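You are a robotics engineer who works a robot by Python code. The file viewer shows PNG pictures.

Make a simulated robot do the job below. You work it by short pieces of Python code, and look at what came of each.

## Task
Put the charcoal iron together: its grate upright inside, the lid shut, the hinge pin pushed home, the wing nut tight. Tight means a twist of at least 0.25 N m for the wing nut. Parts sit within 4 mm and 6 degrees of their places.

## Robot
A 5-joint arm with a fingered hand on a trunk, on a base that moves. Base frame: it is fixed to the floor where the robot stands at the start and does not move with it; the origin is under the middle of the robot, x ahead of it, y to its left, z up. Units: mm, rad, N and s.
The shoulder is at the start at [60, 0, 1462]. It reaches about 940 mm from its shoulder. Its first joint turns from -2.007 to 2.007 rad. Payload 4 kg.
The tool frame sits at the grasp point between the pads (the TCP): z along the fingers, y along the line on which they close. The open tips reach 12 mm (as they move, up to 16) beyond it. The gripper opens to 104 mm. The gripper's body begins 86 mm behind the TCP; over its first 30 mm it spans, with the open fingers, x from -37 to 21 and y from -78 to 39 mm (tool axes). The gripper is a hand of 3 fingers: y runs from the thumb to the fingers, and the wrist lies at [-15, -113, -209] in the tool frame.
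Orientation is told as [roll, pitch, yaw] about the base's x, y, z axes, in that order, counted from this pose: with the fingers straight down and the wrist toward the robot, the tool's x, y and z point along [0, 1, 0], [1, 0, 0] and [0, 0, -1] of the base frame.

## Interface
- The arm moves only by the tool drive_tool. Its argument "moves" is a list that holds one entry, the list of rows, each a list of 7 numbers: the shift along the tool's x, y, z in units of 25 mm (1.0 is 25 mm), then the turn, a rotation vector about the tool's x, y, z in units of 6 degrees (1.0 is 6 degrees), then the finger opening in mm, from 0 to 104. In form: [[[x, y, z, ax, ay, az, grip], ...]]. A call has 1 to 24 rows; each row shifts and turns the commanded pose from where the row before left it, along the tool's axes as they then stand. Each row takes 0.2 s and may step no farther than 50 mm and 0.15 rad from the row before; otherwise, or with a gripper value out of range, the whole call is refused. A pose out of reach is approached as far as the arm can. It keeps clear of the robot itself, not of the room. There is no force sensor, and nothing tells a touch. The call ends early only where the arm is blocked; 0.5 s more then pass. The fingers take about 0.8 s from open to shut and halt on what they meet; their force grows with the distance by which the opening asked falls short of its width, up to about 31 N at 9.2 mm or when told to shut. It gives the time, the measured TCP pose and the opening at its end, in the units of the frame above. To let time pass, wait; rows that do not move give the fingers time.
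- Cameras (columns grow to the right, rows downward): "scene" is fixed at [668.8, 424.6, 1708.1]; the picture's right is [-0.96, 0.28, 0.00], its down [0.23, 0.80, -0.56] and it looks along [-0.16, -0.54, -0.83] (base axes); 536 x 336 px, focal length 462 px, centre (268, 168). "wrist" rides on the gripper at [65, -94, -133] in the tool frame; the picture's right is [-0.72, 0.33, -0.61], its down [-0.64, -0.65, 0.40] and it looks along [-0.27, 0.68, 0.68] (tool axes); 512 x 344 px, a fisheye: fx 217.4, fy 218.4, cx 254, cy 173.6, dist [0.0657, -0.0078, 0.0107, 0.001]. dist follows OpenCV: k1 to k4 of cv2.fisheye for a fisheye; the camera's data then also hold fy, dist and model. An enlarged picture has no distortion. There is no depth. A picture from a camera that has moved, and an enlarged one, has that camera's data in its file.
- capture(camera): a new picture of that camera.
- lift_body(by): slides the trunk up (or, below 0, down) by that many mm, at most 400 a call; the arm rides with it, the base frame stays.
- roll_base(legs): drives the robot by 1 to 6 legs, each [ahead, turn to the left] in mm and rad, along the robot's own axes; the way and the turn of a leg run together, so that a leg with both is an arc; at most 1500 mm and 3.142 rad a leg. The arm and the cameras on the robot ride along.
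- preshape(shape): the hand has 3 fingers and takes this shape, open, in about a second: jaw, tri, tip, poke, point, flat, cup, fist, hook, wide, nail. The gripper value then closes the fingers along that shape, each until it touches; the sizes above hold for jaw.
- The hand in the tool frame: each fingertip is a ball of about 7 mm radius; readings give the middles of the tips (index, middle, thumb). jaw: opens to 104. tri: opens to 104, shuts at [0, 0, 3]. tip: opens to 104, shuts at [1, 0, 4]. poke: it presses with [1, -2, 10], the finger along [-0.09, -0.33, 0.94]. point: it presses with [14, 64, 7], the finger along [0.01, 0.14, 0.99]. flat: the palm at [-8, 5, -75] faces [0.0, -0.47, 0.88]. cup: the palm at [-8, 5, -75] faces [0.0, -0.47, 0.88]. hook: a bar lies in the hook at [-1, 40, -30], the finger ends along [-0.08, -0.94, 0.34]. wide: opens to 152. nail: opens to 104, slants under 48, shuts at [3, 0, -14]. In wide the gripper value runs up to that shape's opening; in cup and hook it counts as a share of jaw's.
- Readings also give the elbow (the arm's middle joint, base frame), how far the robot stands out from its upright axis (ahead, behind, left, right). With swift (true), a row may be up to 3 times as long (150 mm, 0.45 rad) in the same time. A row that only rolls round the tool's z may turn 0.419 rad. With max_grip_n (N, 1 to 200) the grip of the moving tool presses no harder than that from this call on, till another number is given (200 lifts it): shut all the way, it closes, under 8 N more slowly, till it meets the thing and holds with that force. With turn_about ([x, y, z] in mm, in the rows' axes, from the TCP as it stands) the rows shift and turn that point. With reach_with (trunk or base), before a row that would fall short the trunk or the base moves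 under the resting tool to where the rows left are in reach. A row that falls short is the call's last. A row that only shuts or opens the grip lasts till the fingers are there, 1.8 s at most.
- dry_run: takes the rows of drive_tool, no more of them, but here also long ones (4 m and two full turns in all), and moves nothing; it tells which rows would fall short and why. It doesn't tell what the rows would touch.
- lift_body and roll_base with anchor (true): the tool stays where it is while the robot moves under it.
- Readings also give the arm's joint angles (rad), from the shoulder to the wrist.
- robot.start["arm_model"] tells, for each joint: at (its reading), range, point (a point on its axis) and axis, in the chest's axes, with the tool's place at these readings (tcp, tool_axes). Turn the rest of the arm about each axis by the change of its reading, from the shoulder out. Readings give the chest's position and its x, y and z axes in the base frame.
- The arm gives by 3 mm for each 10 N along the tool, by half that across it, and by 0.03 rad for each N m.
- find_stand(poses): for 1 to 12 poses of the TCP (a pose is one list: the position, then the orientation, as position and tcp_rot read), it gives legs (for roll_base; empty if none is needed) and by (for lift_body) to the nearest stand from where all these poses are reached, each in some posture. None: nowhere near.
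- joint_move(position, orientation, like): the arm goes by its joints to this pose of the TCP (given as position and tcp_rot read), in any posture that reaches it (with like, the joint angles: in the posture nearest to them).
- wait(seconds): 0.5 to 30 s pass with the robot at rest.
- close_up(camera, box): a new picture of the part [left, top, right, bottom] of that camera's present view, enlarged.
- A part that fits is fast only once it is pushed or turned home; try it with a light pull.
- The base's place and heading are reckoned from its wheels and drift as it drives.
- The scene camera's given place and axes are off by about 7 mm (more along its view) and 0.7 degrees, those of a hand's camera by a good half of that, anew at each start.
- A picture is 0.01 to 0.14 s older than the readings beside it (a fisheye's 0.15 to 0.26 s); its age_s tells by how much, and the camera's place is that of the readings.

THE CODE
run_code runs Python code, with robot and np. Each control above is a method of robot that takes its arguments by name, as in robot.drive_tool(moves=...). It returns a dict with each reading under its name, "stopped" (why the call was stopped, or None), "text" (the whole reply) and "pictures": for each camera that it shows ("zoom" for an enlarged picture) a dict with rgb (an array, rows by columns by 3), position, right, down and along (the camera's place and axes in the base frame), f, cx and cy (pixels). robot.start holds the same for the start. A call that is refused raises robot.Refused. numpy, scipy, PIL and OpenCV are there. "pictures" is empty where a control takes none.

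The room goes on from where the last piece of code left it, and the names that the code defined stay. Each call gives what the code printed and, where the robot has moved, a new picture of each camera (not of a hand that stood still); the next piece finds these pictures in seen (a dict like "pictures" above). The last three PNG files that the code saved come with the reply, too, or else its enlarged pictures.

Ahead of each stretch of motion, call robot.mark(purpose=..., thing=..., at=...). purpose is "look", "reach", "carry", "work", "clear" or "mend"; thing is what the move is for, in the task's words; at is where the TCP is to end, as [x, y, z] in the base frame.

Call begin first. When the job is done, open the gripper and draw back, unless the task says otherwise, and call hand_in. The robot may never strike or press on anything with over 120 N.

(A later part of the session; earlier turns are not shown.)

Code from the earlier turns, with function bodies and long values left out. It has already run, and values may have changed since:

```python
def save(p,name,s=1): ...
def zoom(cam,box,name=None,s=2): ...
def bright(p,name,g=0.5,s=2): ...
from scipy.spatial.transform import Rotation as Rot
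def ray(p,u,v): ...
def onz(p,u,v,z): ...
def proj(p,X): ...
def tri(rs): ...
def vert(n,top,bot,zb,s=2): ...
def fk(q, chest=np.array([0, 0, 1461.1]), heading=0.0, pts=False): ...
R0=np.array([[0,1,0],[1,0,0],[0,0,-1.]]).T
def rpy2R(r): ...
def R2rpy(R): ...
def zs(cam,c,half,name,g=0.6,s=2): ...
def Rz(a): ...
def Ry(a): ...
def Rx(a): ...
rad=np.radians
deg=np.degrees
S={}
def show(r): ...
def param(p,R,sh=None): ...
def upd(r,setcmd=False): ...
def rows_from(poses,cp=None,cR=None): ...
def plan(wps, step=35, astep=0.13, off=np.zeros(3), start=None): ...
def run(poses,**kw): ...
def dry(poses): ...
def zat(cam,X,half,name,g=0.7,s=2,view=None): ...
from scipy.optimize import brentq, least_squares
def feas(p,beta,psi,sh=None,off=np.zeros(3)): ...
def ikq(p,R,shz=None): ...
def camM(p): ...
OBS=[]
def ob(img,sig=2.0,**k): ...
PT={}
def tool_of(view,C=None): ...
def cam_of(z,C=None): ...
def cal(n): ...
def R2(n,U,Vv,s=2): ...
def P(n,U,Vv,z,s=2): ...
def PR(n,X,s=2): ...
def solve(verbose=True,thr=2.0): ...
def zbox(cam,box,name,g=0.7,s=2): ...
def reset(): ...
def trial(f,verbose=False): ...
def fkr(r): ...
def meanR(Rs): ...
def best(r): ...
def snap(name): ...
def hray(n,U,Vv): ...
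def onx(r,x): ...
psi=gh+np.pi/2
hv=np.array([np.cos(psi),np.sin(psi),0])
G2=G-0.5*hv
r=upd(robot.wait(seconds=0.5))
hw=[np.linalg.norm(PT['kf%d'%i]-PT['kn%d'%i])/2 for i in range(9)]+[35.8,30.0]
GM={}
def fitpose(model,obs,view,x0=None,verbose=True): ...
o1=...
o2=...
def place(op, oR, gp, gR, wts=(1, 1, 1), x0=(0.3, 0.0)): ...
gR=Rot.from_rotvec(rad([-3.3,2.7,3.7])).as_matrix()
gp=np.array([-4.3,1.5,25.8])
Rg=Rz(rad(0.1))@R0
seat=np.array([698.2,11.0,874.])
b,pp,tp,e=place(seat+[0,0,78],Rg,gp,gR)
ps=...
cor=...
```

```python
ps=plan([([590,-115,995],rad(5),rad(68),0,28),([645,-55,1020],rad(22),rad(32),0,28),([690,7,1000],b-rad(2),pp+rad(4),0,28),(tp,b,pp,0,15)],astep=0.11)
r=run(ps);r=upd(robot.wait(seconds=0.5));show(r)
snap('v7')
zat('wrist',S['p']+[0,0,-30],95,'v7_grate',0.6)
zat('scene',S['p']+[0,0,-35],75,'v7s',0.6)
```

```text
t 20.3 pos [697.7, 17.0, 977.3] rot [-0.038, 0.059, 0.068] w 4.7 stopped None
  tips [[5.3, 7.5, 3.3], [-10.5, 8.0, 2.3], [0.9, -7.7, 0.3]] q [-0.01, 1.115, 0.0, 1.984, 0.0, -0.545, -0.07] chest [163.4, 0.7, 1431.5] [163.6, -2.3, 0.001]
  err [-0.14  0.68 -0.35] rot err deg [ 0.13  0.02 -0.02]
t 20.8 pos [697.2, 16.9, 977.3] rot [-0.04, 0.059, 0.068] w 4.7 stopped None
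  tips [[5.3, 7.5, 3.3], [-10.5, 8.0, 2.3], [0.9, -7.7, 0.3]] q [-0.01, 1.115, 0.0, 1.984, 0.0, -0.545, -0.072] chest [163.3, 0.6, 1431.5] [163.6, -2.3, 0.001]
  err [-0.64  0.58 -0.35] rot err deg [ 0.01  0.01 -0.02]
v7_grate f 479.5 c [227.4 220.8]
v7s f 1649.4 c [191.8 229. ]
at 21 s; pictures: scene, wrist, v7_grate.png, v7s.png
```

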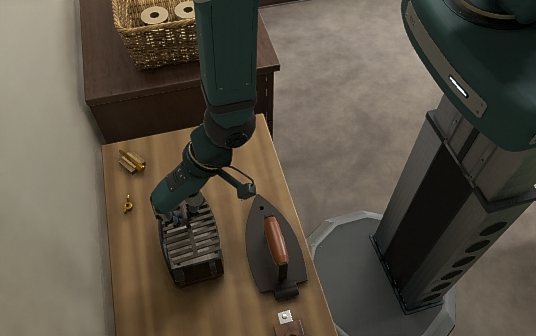

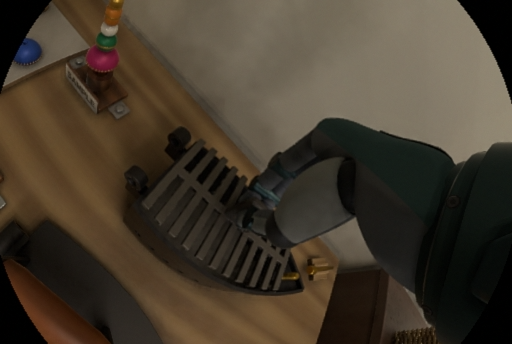

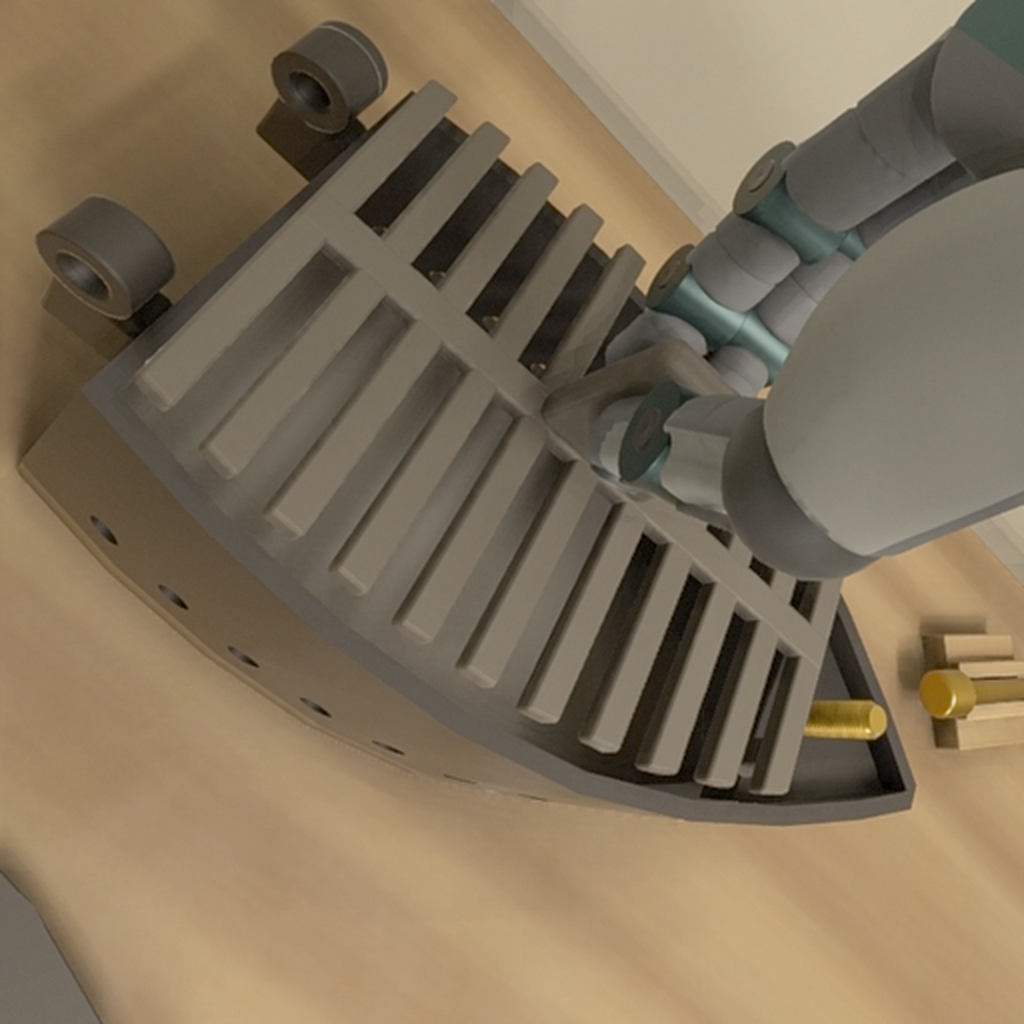

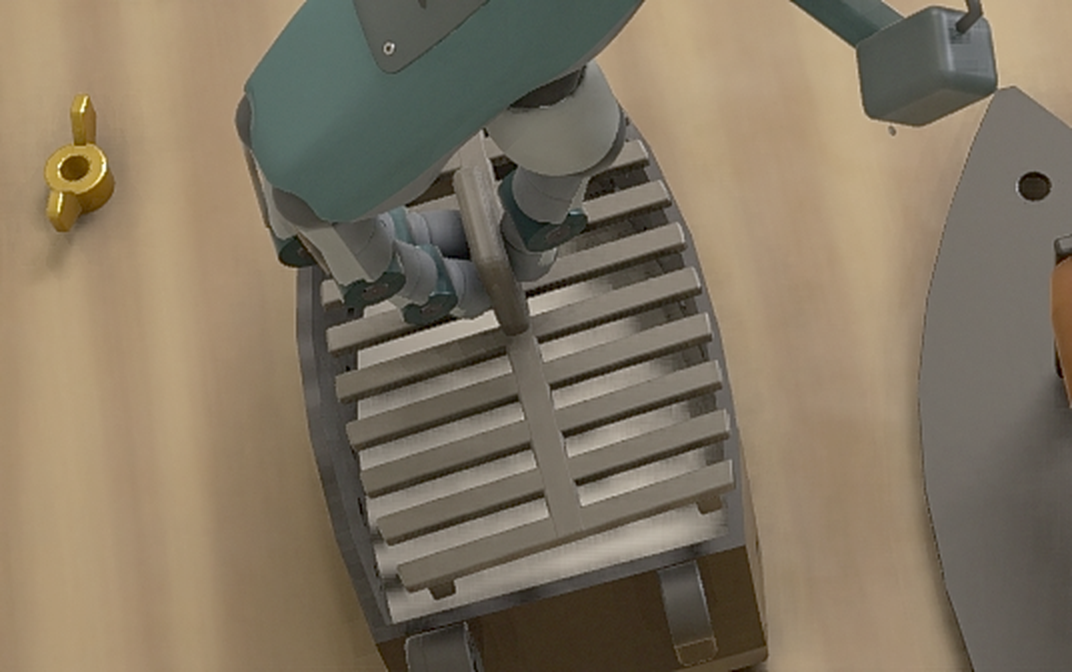

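```python
ob('v7_grate',2,rearR=(83,387),stud=(877,719),boreN=(80,272),boreF=(310,90),nosein=(909,789),crD=(926,635))
ob('v7s',1.5,HA=(390,48))
solve(['rear','rin','stud','bore','nose','tc'],thr=2.5)
o1=[('v7_grate',n,*q) for n,q in dict(n0=(445,89),n1=(497,131),n2=(547,171),n3=(593,213),n4=(636,253),f0=(156,386),f1=(222,456),f2=(286,516),f3=(352,572),f4=(416,622),f5=(479,668),f6=(540,710),f7=(601,742),f8=(660,766),f9=(716,780),f10=(768,790)).items()]
o2=[('v7s',n,*q) for n,q in dict(f0=(729,470),f1=(727,419),f2=(718,371),f3=(708,323),f4=(697,278),f5=(682,233),f6=(664,191),f7=(643,150),n0=(402,574),n1=(379,524),n2=(362,478),n3=(349,430),n4=(336,384),n5=(328,336)).items()]
fitpose(GM,o1,'v7');gp,gR=fitpose(GM,o1+o2,'v7')
p,R=tool_of('v7');print('grate at',p+R@gp,'rot',deg(Rot.from_matrix(R@gR@R0.T).as_rotvec()),'tool-cmd',p-S['cp'],deg(Rot.from_matrix(R@S['cR'].T).as_rotvec()))
```

```text
rms 0.62 scene [-2.8  7.1  2.2  1.2  1.4 -5.6] [1.8 1.5 2.3 2.3 1.8 1.7] wrist [ 1.  -3.9  1.7 -6.4 -2.3  9.3] [0.6 0.5 0.8 2.3 2.1 2.1]
  v0 [ 0.   0.1 -0.1 -0.1 -0.  -0.1]
  v1 [ 0.3 -0.1 -0.1 -1.5  0.  -8.1]
  v2 [-0.1 -0.2 -0.2  1.2  0.7  2.1]
  v4 [-0.1  0.1 -0.1 -0.4  0.4  0.5]
  v5 [ 0.3 -0.2  0.1  0.4  0.1 -0.3]
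  v6 [-0.2 -0.   0.   0.1 -0.1  0.2]
  v7 [-0.3  0.3  0.3 -0.  -0.5  0.2]
  big v7_grate crD [14.6 -0.5]
boreF [723.2 102.7 935.3] [0.8 0.7 1.1]
boreN [665.2 103.2 935.2] [0.7 0.6 1.1]
nosein [ 698.2 -116.5  931.6] [0.5 0.5 1. ]
rearL [745.9  89.5 930.9] [0.7 0.6 1.1]
rearR [652.2  89.8 930.8] [0.6 0.5 1. ]
rinL [741.5  85.2 931.2] [0.7 0.6 1.1]
rinR [655.7  86.  930.7] [0.6 0.6 1. ]
stud [698.4 -84.8 947. ] [0.5 0.5 1. ]
tc [ 468.2 -284.1  851.6] [0.7 1.1 2.1]
pos in tool [-2.73  0.15 25.87] rot deg [-0.64  3.4   2.4 ] res [[1.0, 0.0], [1.0, -0.0], [0.0, 1.0], [-1.0, -0.0], [-1.0, 1.0], [1.0, -2.0], [-1.0, -3.0], [0.0, 1.0], [-1.0, 2.0], [-1.0, 3.0], [-1.0, 3.0], [-0.0, 1.0], [-0.0, -2.0], [-1.0, -0.0], [1.0, -1.0], [3.0, -4.0]]
pos in tool [-2.72 -0.32 25.22] rot deg [-0.75  3.89  2.31] res [[2.0, -1.0], [3.0, -2.0], [2.0, -0.0], [1.0, -1.0], [-0.0, 0.0], [1.0, -1.0], [-0.0, -1.0], [1.0, 3.0], [-0.0, 4.0], [-0.0, 6.0], [-0.0, 6.0], [0.0, 3.0], [0.0, 1.0], [-1.0, 2.0], [0.0, 2.0], [3.0, -2.0], [1.0, 2.0], [-2.0, 2.0], [-1.0, 0.0], [-1.0, 1.0], [-2.0, -0.0], [-1.0, 1.0], [1.0, -0.0], [1.0, 0.0], [-3.0, 2.0], [0.0, 5.0], [0.0, 3.0], [-1.0, 4.0], [1.0, 3.0], [0.0, 5.0]]
grate at [695.403  13.609 953.219] rot [1.438 2.616 1.553] tool-cmd [-0.908  1.127  0.594] [ 0.01  -0.002 -0.016]
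at 21 s; pictures: none, as the robot has not moved
```

```python
OBS[:]=[o for o in OBS if not(o[0]=='v7_grate' and o[1]=='crD')];solve(['rear','rin','stud','bore','nose','tc'],thr=2.5)
gp,gR=fitpose(GM,o1+o2,'v7',verbose=False)
p,R=tool_of('v7');dcp=p-S['cp'];print('grate at',p+R@gp,'rot',deg(Rot.from_matrix(R@gR@R0.T).as_rotvec()),dcp)
rc=(PT['rinL']+PT['rinR'])/2;ax=rc-PT['nosein'];ax[2]=0;ax/=np.linalg.norm(ax);byaw=np.arctan2(ax[1],ax[0])-np.pi/2
seat=rc-ax*(3.6+72.3);print(seat,deg(byaw))
Rg=Rz(byaw)@R0
seat[2]=0
b,pp,tp,e=place(seat+[0,0,930]-dcp,Rg,gp,gR,wts=(1,1,2));print(deg(b),deg(pp),tp,e)
ps=plan([(tp+[0,0,16],b,pp,0,8),(tp,b,pp,0,8)])
r=run(ps);r=upd(robot.wait(seconds=0.5))
snap('v8')
zat('wrist',S['p']+[0,0,-30],95,'v8_grate',0.6)
zat('scene',S['p']+[0,15,-35],75,'v8s',0.6)
```

```text
rms 0.46 scene [-2.2  7.5  1.6  0.3  1.7 -6.2] [1.8 1.5 2.4 2.3 1.9 1.7] wrist [ 0.8 -3.7  1.4 -5.1 -1.4  9.6] [0.6 0.5 0.8 2.3 2.1 2.1]
  v0 [-0.   0.1 -0.1 -0.2 -0.1 -0.1]
  v1 [ 0.4 -0.1 -0.  -1.9 -0.3 -7.7]
  v2 [-0.1 -0.2 -0.1  1.2  0.6  2.2]
  v4 [-0.1  0.1 -0.  -0.4  0.3  0.7]
  v5 [ 0.3 -0.3  0.2  0.4  0.1 -0.3]
  v6 [-0.2  0.   0.   0.1 -0.1  0.2]
  v7 [-0.2  0.2  0.1  0.7  0.1  0.2]
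boreF [723.4 102.6 935. ] [0.8 0.7 1.1]
boreN [665.4 103.2 935. ] [0.7 0.6 1.1]
nosein [ 698.2 -116.6  931.6] [0.5 0.5 1. ]
rearL [746.   89.3 930.7] [0.7 0.6 1.1]
rearR [652.4  89.7 930.7] [0.6 0.5 1. ]
rinL [741.6  85.1 931.1] [0.7 0.6 1.1]
rinR [655.8  85.9 930.6] [0.6 0.6 1. ]
stud [698.4 -84.9 947. ] [0.5 0.5 1. ]
tc [ 468.1 -284.   852. ] [0.7 1.1 2.1]
grate at [695.46   13.527 953.123] rot [1.479 2.677 1.52 ] [-0.832  1.079  0.434]
[698.531   9.56  930.832] -0.15050820495876224
36.26000743042394 3.1568882871376904 [699.856  12.098 954.609] [2.01  0.017 0.325]
t 21.9 pos [698.7, 11.4, 955.3] rot [-0.034, 0.017, 0.044] w 4.6 stopped None
  tips [[5.3, 7.5, 3.3], [-10.5, 8.0, 2.3], [0.9, -7.7, 0.3]] q [0.0, 1.196, 0.0, 1.95, 0.0, -0.635, -0.054] chest [163.3, 0.6, 1431.5] [163.6, -2.3, 0.001]
  err [-1.16 -0.7   0.69] rot err deg [-0.09  0.24 -0.  ]
v8_grate f 477.0 c [227.9 223.5]
v8s f 1649.4 c [193.6 238.9]
at 22 s; pictures: scene, wrist, v8_grate.png, v8s.png
```

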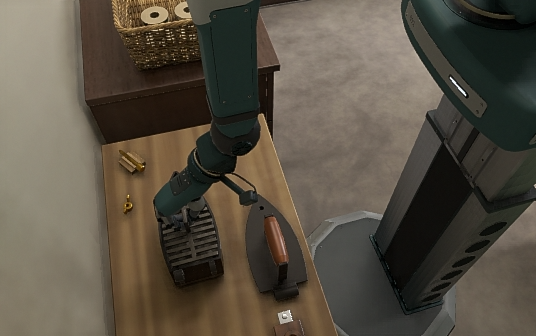

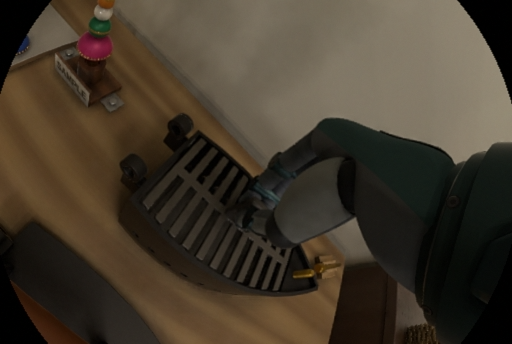

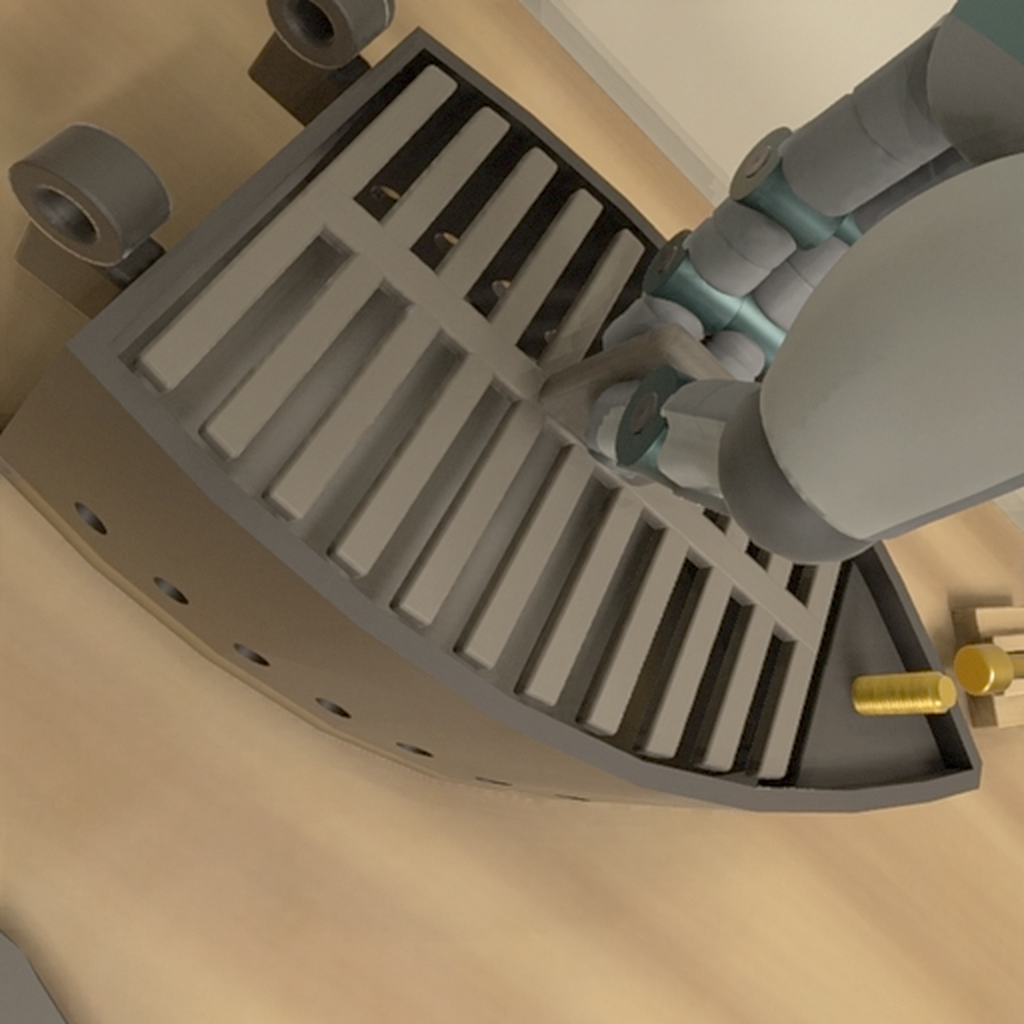

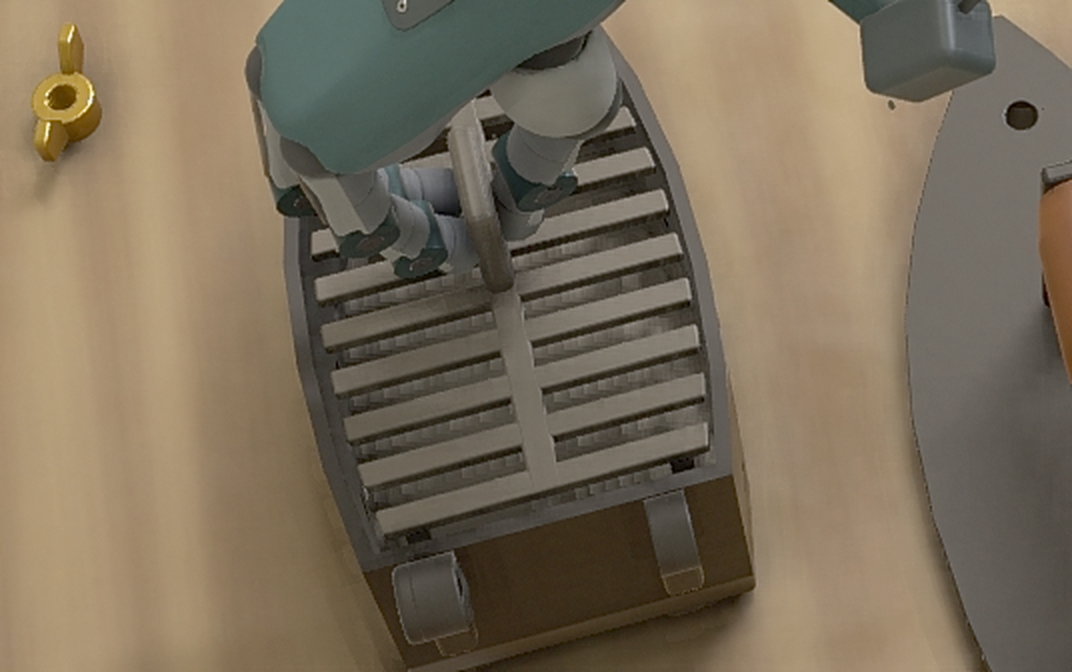

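```python
print('floor',tri([R2('v4_rear',157,795),R2('v2_rear',281,819)]))
print('mid PIP',onx(hray('v8s',293,203),-3),'idx PIP',onx(hray('v8s',368,243),17),'idx DIP',onx(hray('v8s',420,265),15),'thumb IP',onx(hray('v8s',548,190),10))
ob('v8_grate',2,rearR=(68,347),rearL=(420,27),rinL=(421,48),rinR=(119,356),stud=(944,693),boreN=(64,212),nosein=(973,768));solve(['rear','rin','stud','bore','nose'],thr=2.5)
o1=[('v8_grate',n,*q) for n,q in dict(n0=(445,75),n1=(498,116),n2=(548,156),n3=(594,197),n4=(637,238),f0=(154,372),f1=(220,442),f2=(284,502),f3=(350,558),f4=(413,607),f5=(476,653),f6=(539,694),f7=(599,726),f8=(657,751),f9=(714,765),f10=(767,775)).items()]
gp,gR=fitpose(GM,o1,'v8');p,R=tool_of('v8');print('grate at',p+R@gp,'rot',deg(Rot.from_matrix(R@gR@R0.T).as_rotvec()),p-S['cp'])
```

```text
floor (array([745.48 ,  89.034, 859.599]), [0.34, 0.34])
mid PIP [ -3.     42.429 -28.05 ] idx PIP [ 17.     26.782 -34.46 ] idx DIP [ 15.     17.486 -10.899] thumb IP [ 10.    -17.997 -20.029]
rms 0.55 scene [-2.9  7.   0.  -0.3  1.7 -5.7] [1.8 1.4 2.3 2.3 1.8 1.5] wrist [ 1.3 -3.5  1.5 -4.6 -3.  10.4] [0.5 0.5 0.8 2.  1.9 1.9]
  v0 [ 0.   0.1 -0.2 -0.2 -0.  -0.1]
  v1 [ 0.3 -0.1 -0.1 -1.7 -0.3 -7.7]
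  v2 [-0.2 -0.1 -0.2  1.2  1.1  2.1]
  v4 [-0.  -0.1 -0.1 -0.6  0.2  0.7]
  v5 [ 0.3 -0.3  0.2  0.5  0.1 -0.3]
  v6 [-0.2 -0.   0.   0.1 -0.1  0.1]
  v7 [-0.6  0.   0.1  0.8  0.   0.2]
  v8 [ 0.4  0.4  0.3 -0.6  0.1 -0.1]
  big z_hinge rinR [ 0.3 -6. ]
  big v8_grate rinR [-5.8 -5. ]
boreF [723.  102.5 934.9] [0.7 0.6 1. ]
boreN [665.2 103.3 934.6] [0.6 0.5 1. ]
nosein [ 697.7 -116.7  931.6] [0.5 0.5 1. ]
rearL [745.4  89.  930.8] [0.7 0.5 1. ]
rearR [651.9  89.4 930.6] [0.5 0.5 0.9]
rinL [741.1  84.9 931.1] [0.7 0.5 1. ]
rinR [655.1  84.7 931. ] [0.6 0.6 1. ]
stud [697.9 -85.  946.9] [0.5 0.5 0.9]
pos in tool [-2.75 -0.12 25.2 ] rot deg [-1.45  2.94  2.57] res [[1.0, -0.0], [1.0, -0.0], [0.0, 1.0], [-1.0, 0.0], [-1.0, 0.0], [2.0, -2.0], [-0.0, -3.0], [-0.0, 0.0], [-1.0, 1.0], [-0.0, 4.0], [-0.0, 3.0], [-2.0, 2.0], [-0.0, -1.0], [-0.0, -1.0], [1.0, -1.0], [3.0, -4.0]]
grate at [698.201   9.238 930.309] rot [ 1.004 -0.495 -0.068] [-1.262  0.755  0.793]
at 22 s; pictures: none, as the robot has not moved
```

```python
def onzt(r,z): return r[0]+r[1]*(z-r[0][2])/r[1][2]
print([onzt(hray('v6s',440,498),z) for z in(-30,-40)],onzt(hray('v6s',400,498),-35),onzt(hray('v6s',481,498),-35))
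print([onx(hray('v8s',293,203),x) for x in(-3,-8,-12)])
zat('scene',S['p']+[15,0,25],28,'v8s2',0.6)
```

```text
[array([-12.072,  45.162, -30.   ]), array([-11.691,  44.565, -40.   ])] [-19.584  44.26  -35.   ] [ -3.979  45.482 -35.   ]
[array([ -3.  ,  41.33, -28.82]), array([ -8.   ,  42.195, -19.542]), array([-12.   ,  42.886, -12.12 ])]
v8s2 f 4406.0 c [179.1 218.9]
at 22 s; pictures: v8s2.png
```

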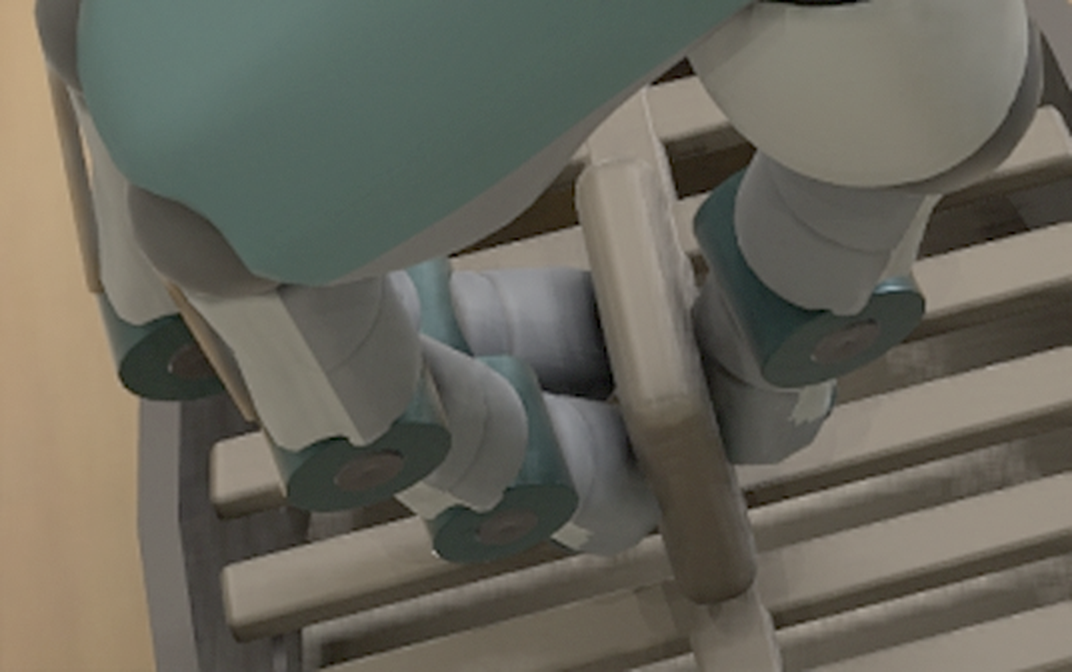

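```python
tq=tp+[0,0,-56.6]
ps=plan([(tp+[0,0,-46],b,pp,0,12),(tq,b,pp,0,4)])
r=run(ps);r=upd(robot.wait(seconds=0.5))
snap('v9')
zat('wrist',S['p']+[0,0,0],95,'v9_grate',0.5)
zat('scene',S['p']+[0,15,0],75,'v9s',0.5)
```

```text
t 24.1 pos [698.3, 12.0, 900.1] rot [-0.034, 0.015, 0.044] w 5.1 stopped None
  tips [[5.3, 7.5, 3.3], [-10.2, 7.2, 3.3], [0.9, -7.7, 0.3]] q [0.0, 1.356, 0.0, 1.817, 0.0, -0.663, -0.054] chest [162.9, 0.5, 1431.6] [163.6, -2.3, 0.001]
  err [-1.56 -0.1   2.09] rot err deg [-0.09  0.12 -0.  ]
v9_grate f 489.6 c [247.5 217.9]
v9s f 1648.1 c [195.3 243.7]
at 25 s; pictures: scene, wrist, v9_grate.png, v9s.png
```

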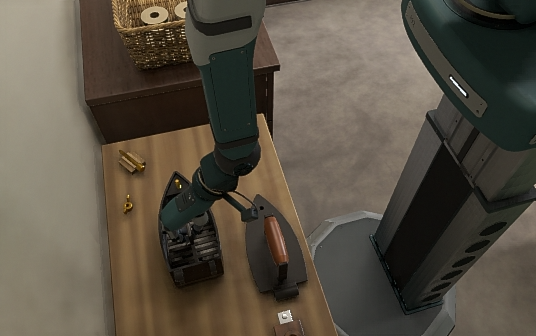

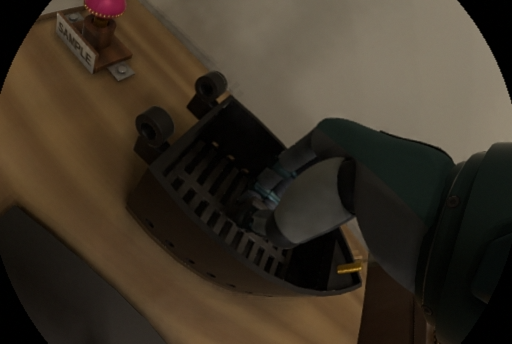

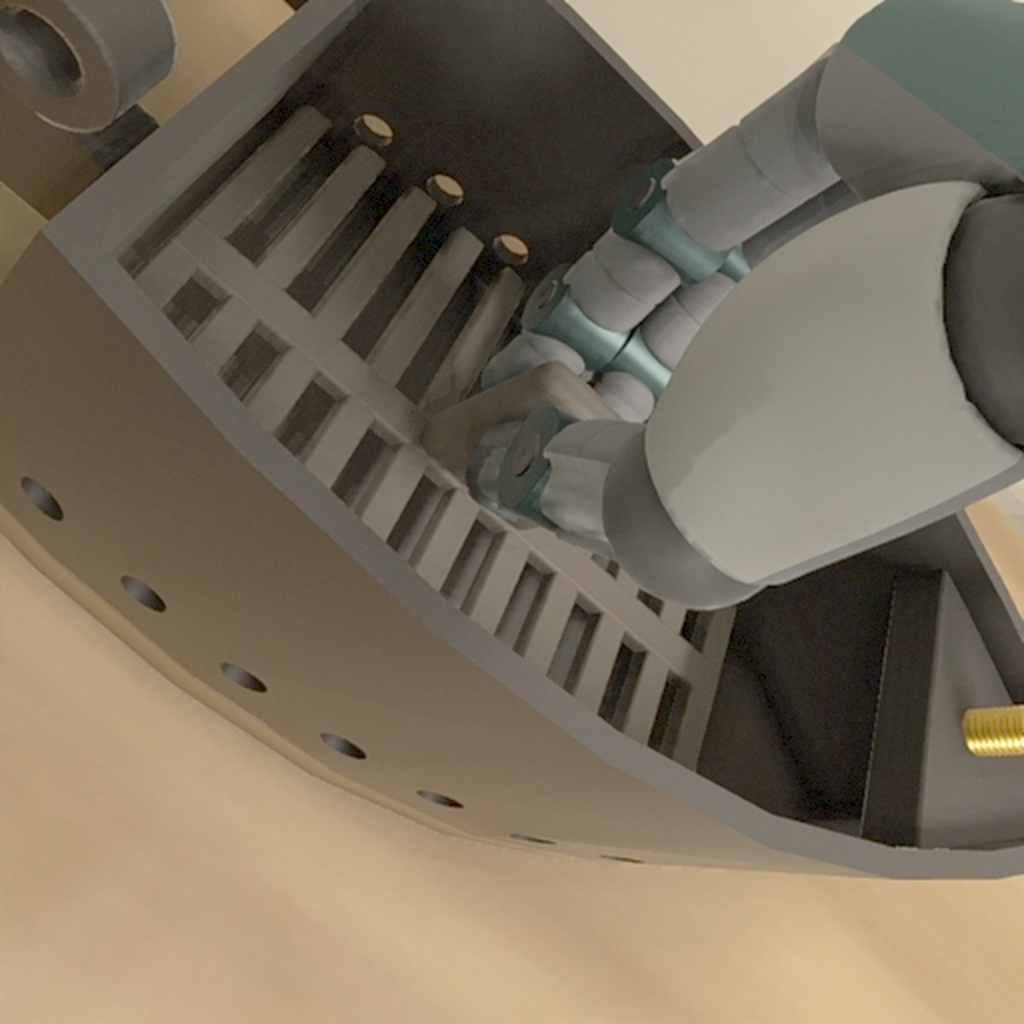

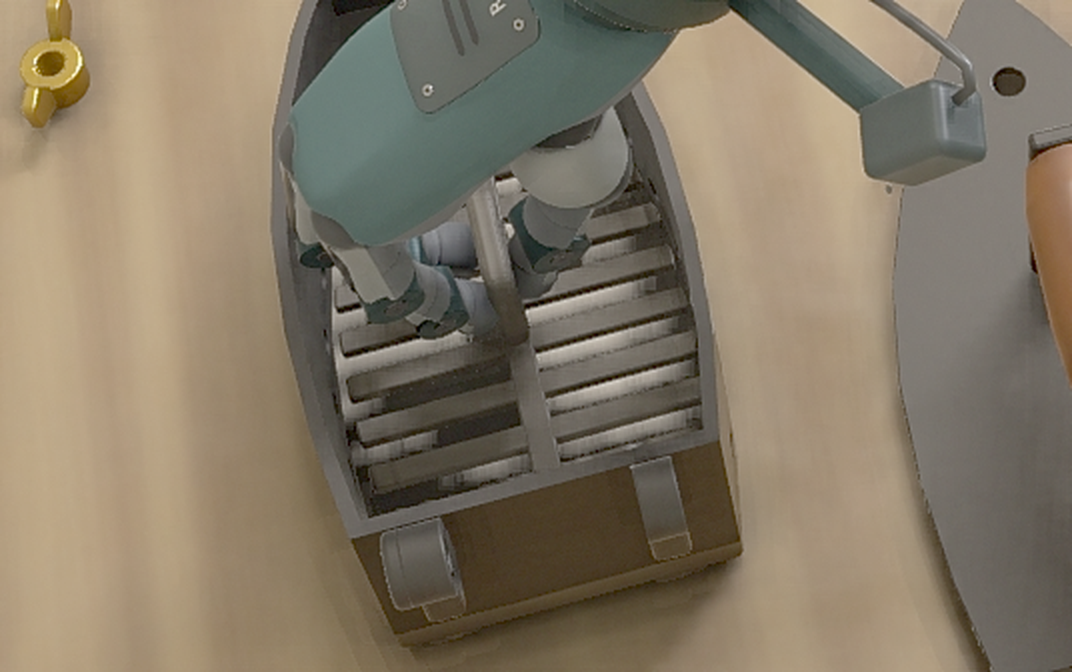

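```python
robot.mark(purpose='clear',thing='grate',at=[690,15,965])
ps=[(S['cp'].copy(),S['cR'].copy(),17)]
S['g']=17
ps+=plan([(tq+[-1,0,22],b,pp,18,12),(tq+[-3,0,55],b,pp,26,25)])
r=run(ps)
robot.mark(purpose='reach',thing='lid',at=[546,70,930])
ps=plan([([660,30,995],rad(26),rad(3),45),([610,55,1005],rad(14),rad(2),60)])
r=run(ps);r=upd(robot.wait(seconds=0.5))
snap('v10')
zat('wrist',[546,75,900],105,'v10_lid',0.55)
zat('scene',[698,10,890],80,'v10s',0.5)
```

```text
t 26.7 pos [694.0, 13.1, 953.9] rot [-0.031, 0.015, 0.047] w 25.9 stopped None
  tips [[5.6, 19.8, 4.3], [-10.6, 20.2, 3.3], [0.2, -20.1, 3.5]] q [-0.002, 1.197, 0.0, 1.962, 0.0, -0.649, -0.054] chest [163.0, 0.6, 1431.5] [163.6, -2.3, 0.001]
  err [-2.86  1.    0.89] rot err deg [0.08 0.13 0.17]
t 28.0 pos [608.7, 53.4, 1007.6] rot [0.018, 0.399, 0.039] w 58.7 stopped None
  tips [[6.2, 36.5, 4.2], [-10.9, 36.6, 3.9], [-0.5, -37.9, 2.0]] q [-0.096, 0.962, 0.0, 2.103, 0.0, -0.173, 0.066] chest [163.0, 0.7, 1431.5] [163.6, -2.3, 0.001]
  err [-1.3 -1.6  2.6] rot err deg [ 0.05 -0.11 -0.28]
v10_lid f 340.1 c [169.1 241.5]
v10s f 1544.7 c [194.4 238.2]
at 28 s; pictures: scene, wrist, v10_lid.png, v10s.png
```

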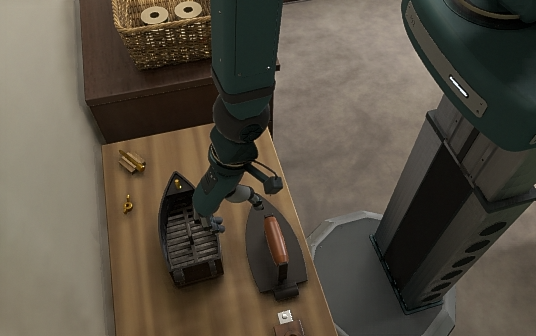

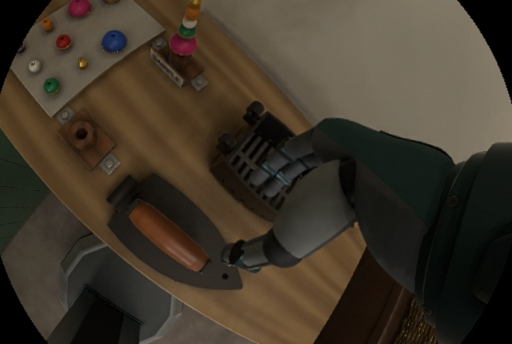

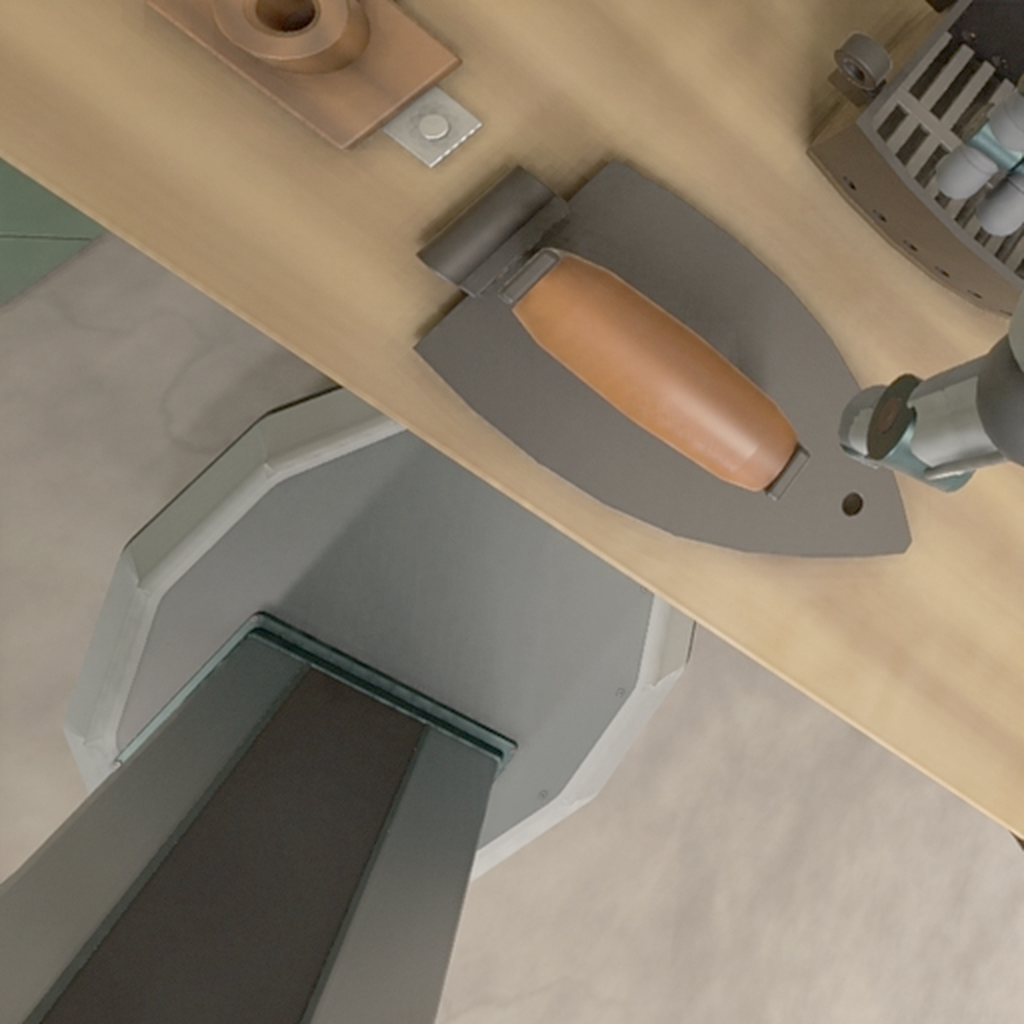

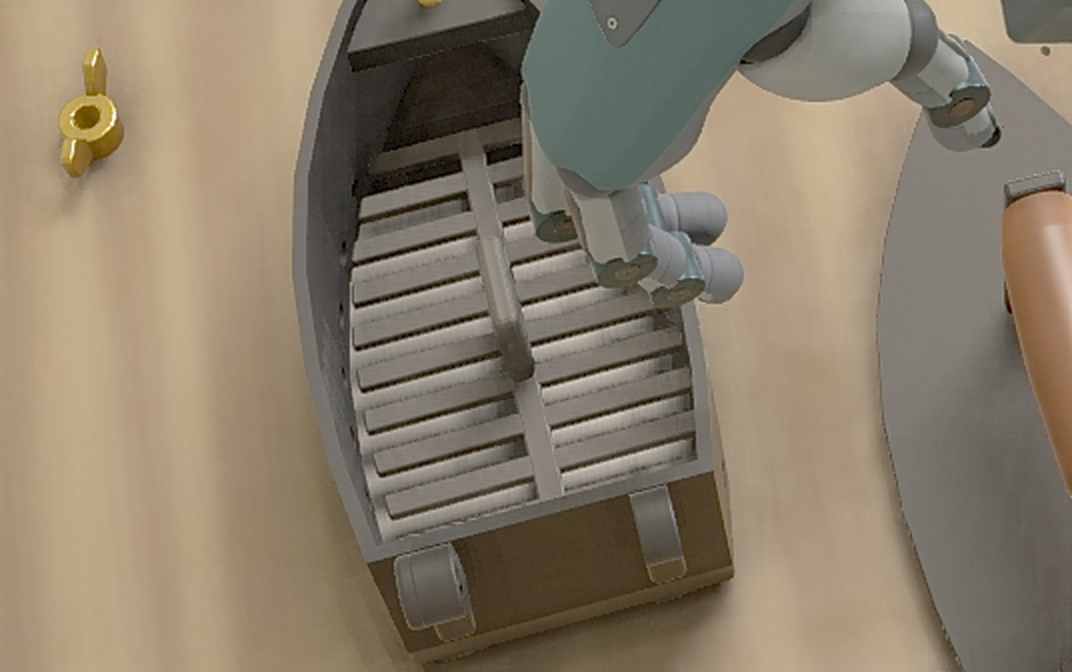

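```python
zat('wrist',[548,140,880],42,'v10_lr',0.5)
zat('wrist',[545,-5,885],42,'v10_lf',0.5)
zat('wrist',[745,255,930],70,'v10_orn',0.7)
```

```text
v10_lr f 927.3 c [129.2 204.3]
v10_lf f 1024.7 c [216.4 275.4]
v10_orn f 548.8 c [176.5  28.9]
at 28 s; pictures: v10_lr.png, v10_lf.png, v10_orn.png
```

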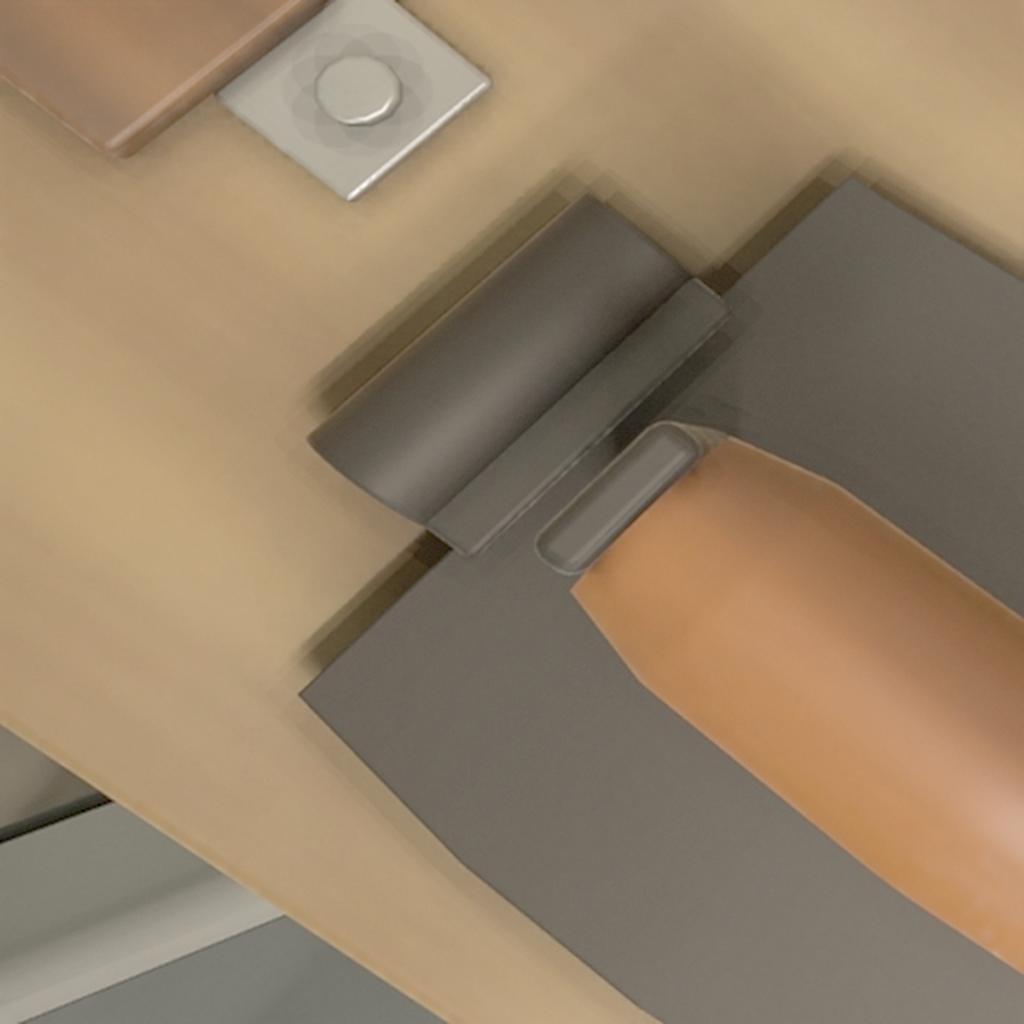

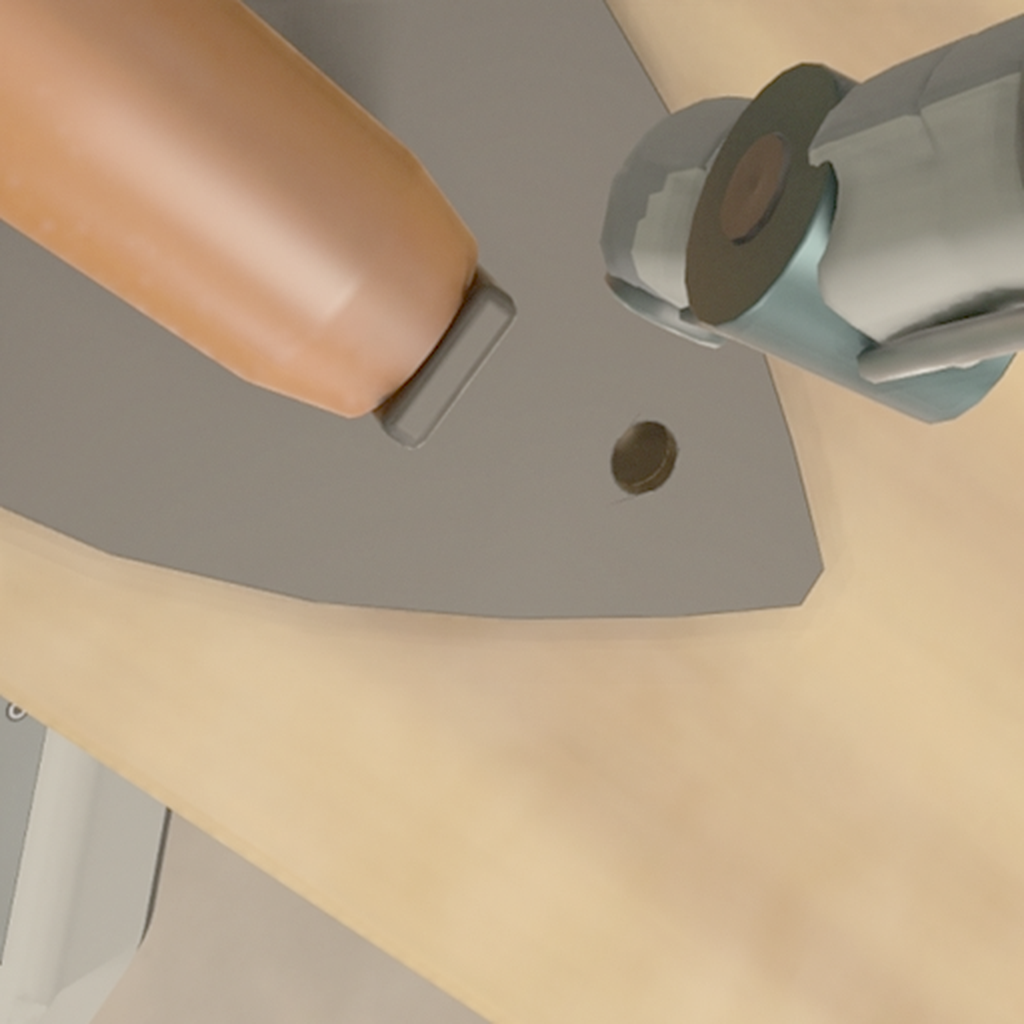

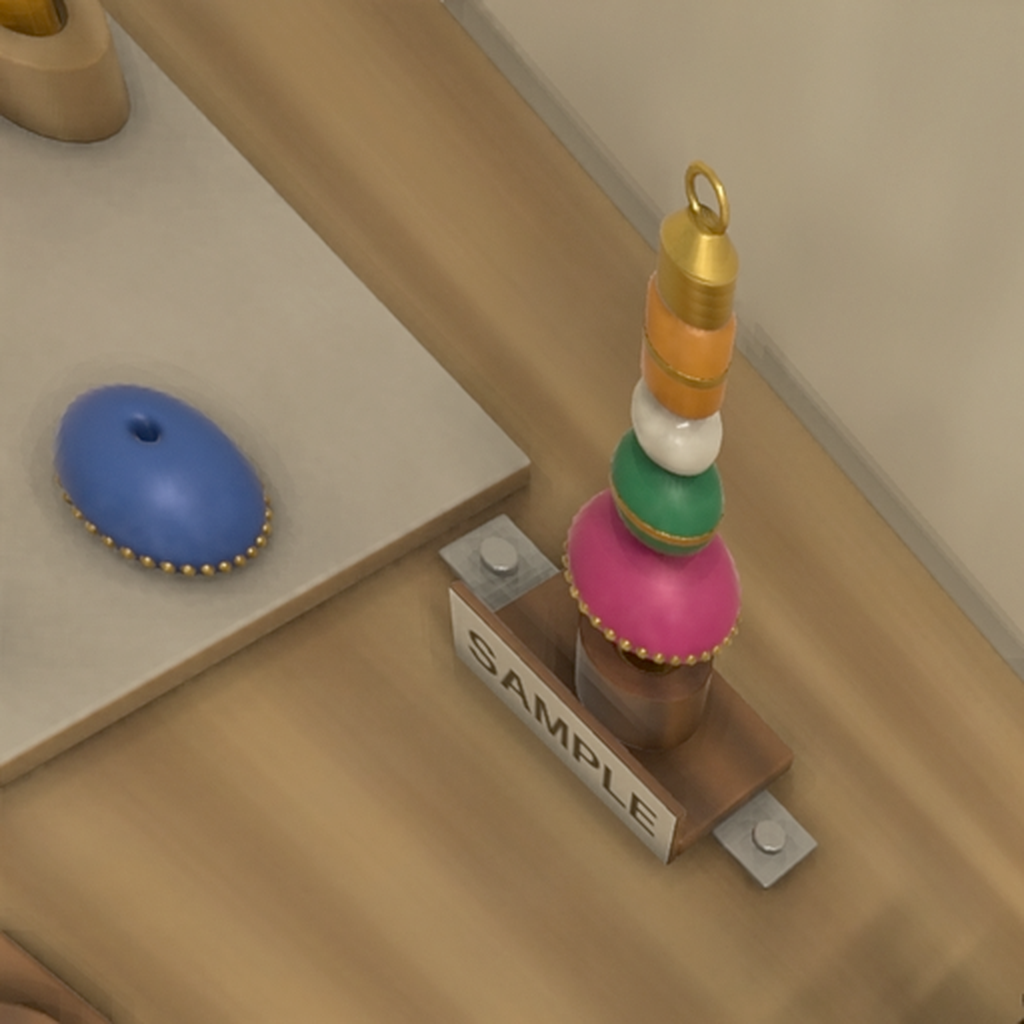

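```python
ob('v10_lr',2,lrL=(853,178),lrR=(299,694),postR=(617,497),bolt=(358,89),webL=(728,310),webR=(470,555))
ob('z_lidend',2,lrL=(256,433),lrR=(743,310),postR=(492,137),webL=(385,380),webR=(615,322));ob('b3',1.5,bolt=(465,580))
ob('v10_lf',2,hole=(644,457),lidtip=(813,587),postF=(452,366));ob('z_lidtip',2,postF=(403,364))
ob('v10_orn',3,orn=(706,190));ob('v2_orn',3,orn=(717,623))
ob('v10s',1.5,HA=(612,23));ob('v9s',1.5,HA=(428,91),HB=(519,24))
ob('v10_lid',2,boreN=(851,69))
solve(['lr','post','hole','lidtip','web','orn','bolt','rear','stud','bore'],thr=2.5)
rm=(PT['lrL']+PT['lrR'])/2;ly=rm-PT['hole'];ly/=np.linalg.norm(ly);lx=PT['lrL']-PT['lrR'];lx-=ly*(lx@ly);lx/=np.linalg.norm(lx);lz=np.cross(lx,ly)
LR=np.array([lx,ly,lz]).T;LO=PT['hole'].copy()
print('lid rot',deg(Rot.from_matrix(LR).as_rotvec()))
LM={n:LR.T@(PT[n]-LO) for n in['hole','lidtip','lrL','lrR','postR','postF','webL','webR']}
for n in LM: print(n,LM[n].round(1))
def lray(n,U,Vv):
    a,d=R2(n,U,Vv);return LR.T@(a-LO),LR.T@d
print('knuckle far edge',[onzt(lray('v10_lr',*q),0) for q in[(308,440),(588,196)]])
for zz in(55,60,65):print('handle edges',zz,[onzt(lray('v10_lid',*q),zz).round(1) for q in[(690,328),(630,418),(610,270),(540,347),(780,413),(738,488)]],[onzt(lray('b3',*q),zz).round(1) for q in[(388,252),(466,232)]])
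```

```text
rms 0.52 scene [-2.4  7.7  0.1 -0.9  2.2 -5.8] [1.3 1.2 1.8 1.9 1.4 1.3] wrist [ 1.2 -3.5  1.4 -4.2 -2.8 10.1] [0.5 0.4 0.7 1.7 1.7 1.6]
  v0 [-0.   0.2 -0.2 -0.3 -0.1 -0.1]
  v1 [ 0.3 -0.1 -0.1 -2.1 -0.6 -7.7]
  v10 [-0.  -0.2  0.1  0.2  0.2  0.3]
  v2 [-0.2 -0.1 -0.2  1.2  1.1  2. ]
  v4 [-0.  -0.  -0.1 -0.6  0.2  0.6]
  v5 [ 0.3 -0.3  0.2  0.5  0.1 -0.3]
  v6 [-0.2  0.   0.   0.1 -0.1  0.1]
  v7 [-0.5  0.2  0.   0.6  0.1  0.2]
  v8 [ 0.4  0.6  0.2 -0.6  0.1 -0.2]
  v9 [-0.  -0.1  0.1  0.2  0.   0.1]
  big z_hinge rinR [ 0.4 -6.1]
  big v8_grate rinR [-5.7 -5.2]
bolt [564.9 200.3 857.8] [0.5 0.6 1.8]
boreF [723.1 102.7 934.7] [0.6 0.6 1. ]
boreN [665.3 103.5 934.5] [0.5 0.5 0.9]
hole [543.9 -26.8 861. ] [0.3 0.5 0.9]
lidtip [542.8 -61.6 860.9] [0.3 0.5 0.9]
lrL [596.2 146.2 860.1] [0.5 0.5 1.7]
lrR [502.2 149.4 860.5] [0.6 0.6 1.7]
orn [751.1 245.4 994.6] [1.2 1.1 1.2]
postF [546.   34.1 938. ] [0.5 1.4 3.1]
postR [548.8 133.2 937.2] [0.5 0.5 1.5]
rearL [745.5  89.1 930.6] [0.5 0.4 0.9]
rearR [652.   89.5 930.5] [0.4 0.4 0.9]
stud [698.  -85.  946.8] [0.4 0.4 0.9]
webL [570.9 145.  865.1] [0.5 0.5 1.7]
webR [527.  146.3 864.6] [0.5 0.5 1.7]
lid rot [-0.225  0.228 -1.762]
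hole [0. 0. 0.]
lidtip [  0.1 -34.8  -0.2]
lrL [ 47.  174.6  -0. ]
lrR [-47.  174.9   0. ]
postR [ -0.3 159.8  76.8]
postF [-0.1 60.6 77.3]
webL [ 21.8 172.6   4.9]
webR [-22.2 172.5   4.2]
knuckle far edge [array([-23.158, 197.487,   0.   ]), array([ 21.892, 197.283,   0.   ])]
handle edges 55 [array([ 15.2, 112.6,  55. ]), array([-16.9, 107.7,  55. ]), array([ 13.9, 144.9,  55. ]), array([-15.9, 143.6,  55. ]), array([11.9, 68.8, 55. ]), array([-14.5,  64.2,  55. ])] [array([ 14.4, 108.4,  55. ]), array([-18.6, 107.9,  55. ])]
handle edges 60 [array([ 15.3, 113.2,  60. ]), array([-16.2, 108.4,  60. ]), array([ 13.9, 144.9,  60. ]), array([-15.2, 143.6,  60. ]), array([12. , 70.3, 60. ]), array([-13.9,  65.8,  60. ])] [array([ 15. , 110.6,  60. ]), array([-17.8, 110.1,  60. ])]
handle edges 65 [array([ 15.3, 113.8,  65. ]), array([-15.5, 109.2,  65. ]), array([ 14. , 144.8,  65. ]), array([-14.6, 143.6,  65. ]), array([12.1, 71.8, 65. ]), array([-13.2,  67.3,  65. ])] [array([ 15.6, 112.9,  65. ]), array([-17. , 112.4,  65. ])]
at 28 s; pictures: none, as the robot has not moved
```

```python
def sync():
    p,R=best(S['r']);S['cp']=p;b_,ps_,_,_=param(p,R);S['cR']=feas(p,b_,ps_);print('sync',deg(Rot.from_matrix(S['cR']@R.T).as_rotvec()).round(2))
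sync()
lyaw=rad(-1.76);LR=Rz(lyaw);LO[2]=860.7
LM={n:LR.T@(PT[n]-LO) for n in LM}
Hd=LO+LR@np.array([0,107,65.]);print(Hd)
robot.mark(purpose='reach',thing='lid',at=[float(a) for a in Hd])
ps=plan([(Hd+[8,-3,62],rad(2),lyaw,64,25),(Hd+[0,0,36],0,lyaw,64,18),(Hd+[0,0,0],0,lyaw,56,14)]);d=dry(ps)
if 'would fall short' not in d['text']:
    r=run(ps);r=upd(robot.wait(seconds=0.5))
    snap('v11')
    zat('wrist',Hd+[0,10,-30],95,'v11_lid',0.55)
    zat('scene',Hd+[0,0,-10],70,'v11s',0.6)
```

```text
sync [0.02 0.   0.01]
[547.142  80.136 925.7  ]
every row is in reach
fingertips at the last pose, as now bent (base frame): [[576.0, 85.0, 899.0], [575.0, 68.0, 899.0], [516.0, 79.0, 945.0]]
t 30.5 pos [549.0, 81.4, 924.5] rot [0.0, 0.648, -0.028] w 55.8 stopped None
  tips [[5.9, 34.3, 4.8], [-11.0, 36.4, 3.9], [-0.1, -35.9, 3.3]] q [-0.178, 1.215, 0.0, 1.932, 0.0, -0.003, 0.208] chest [163.1, 0.6, 1431.5] [163.6, -2.3, 0.001]
  err [ 1.86  1.26 -1.2 ] rot err deg [0.01 0.18 0.16]
v11_lid f 497.0 c [232.1 204.4]
v11s f 1767.2 c [279.5 244.7]
at 31 s; pictures: scene, wrist, v11_lid.png, v11s.png
```

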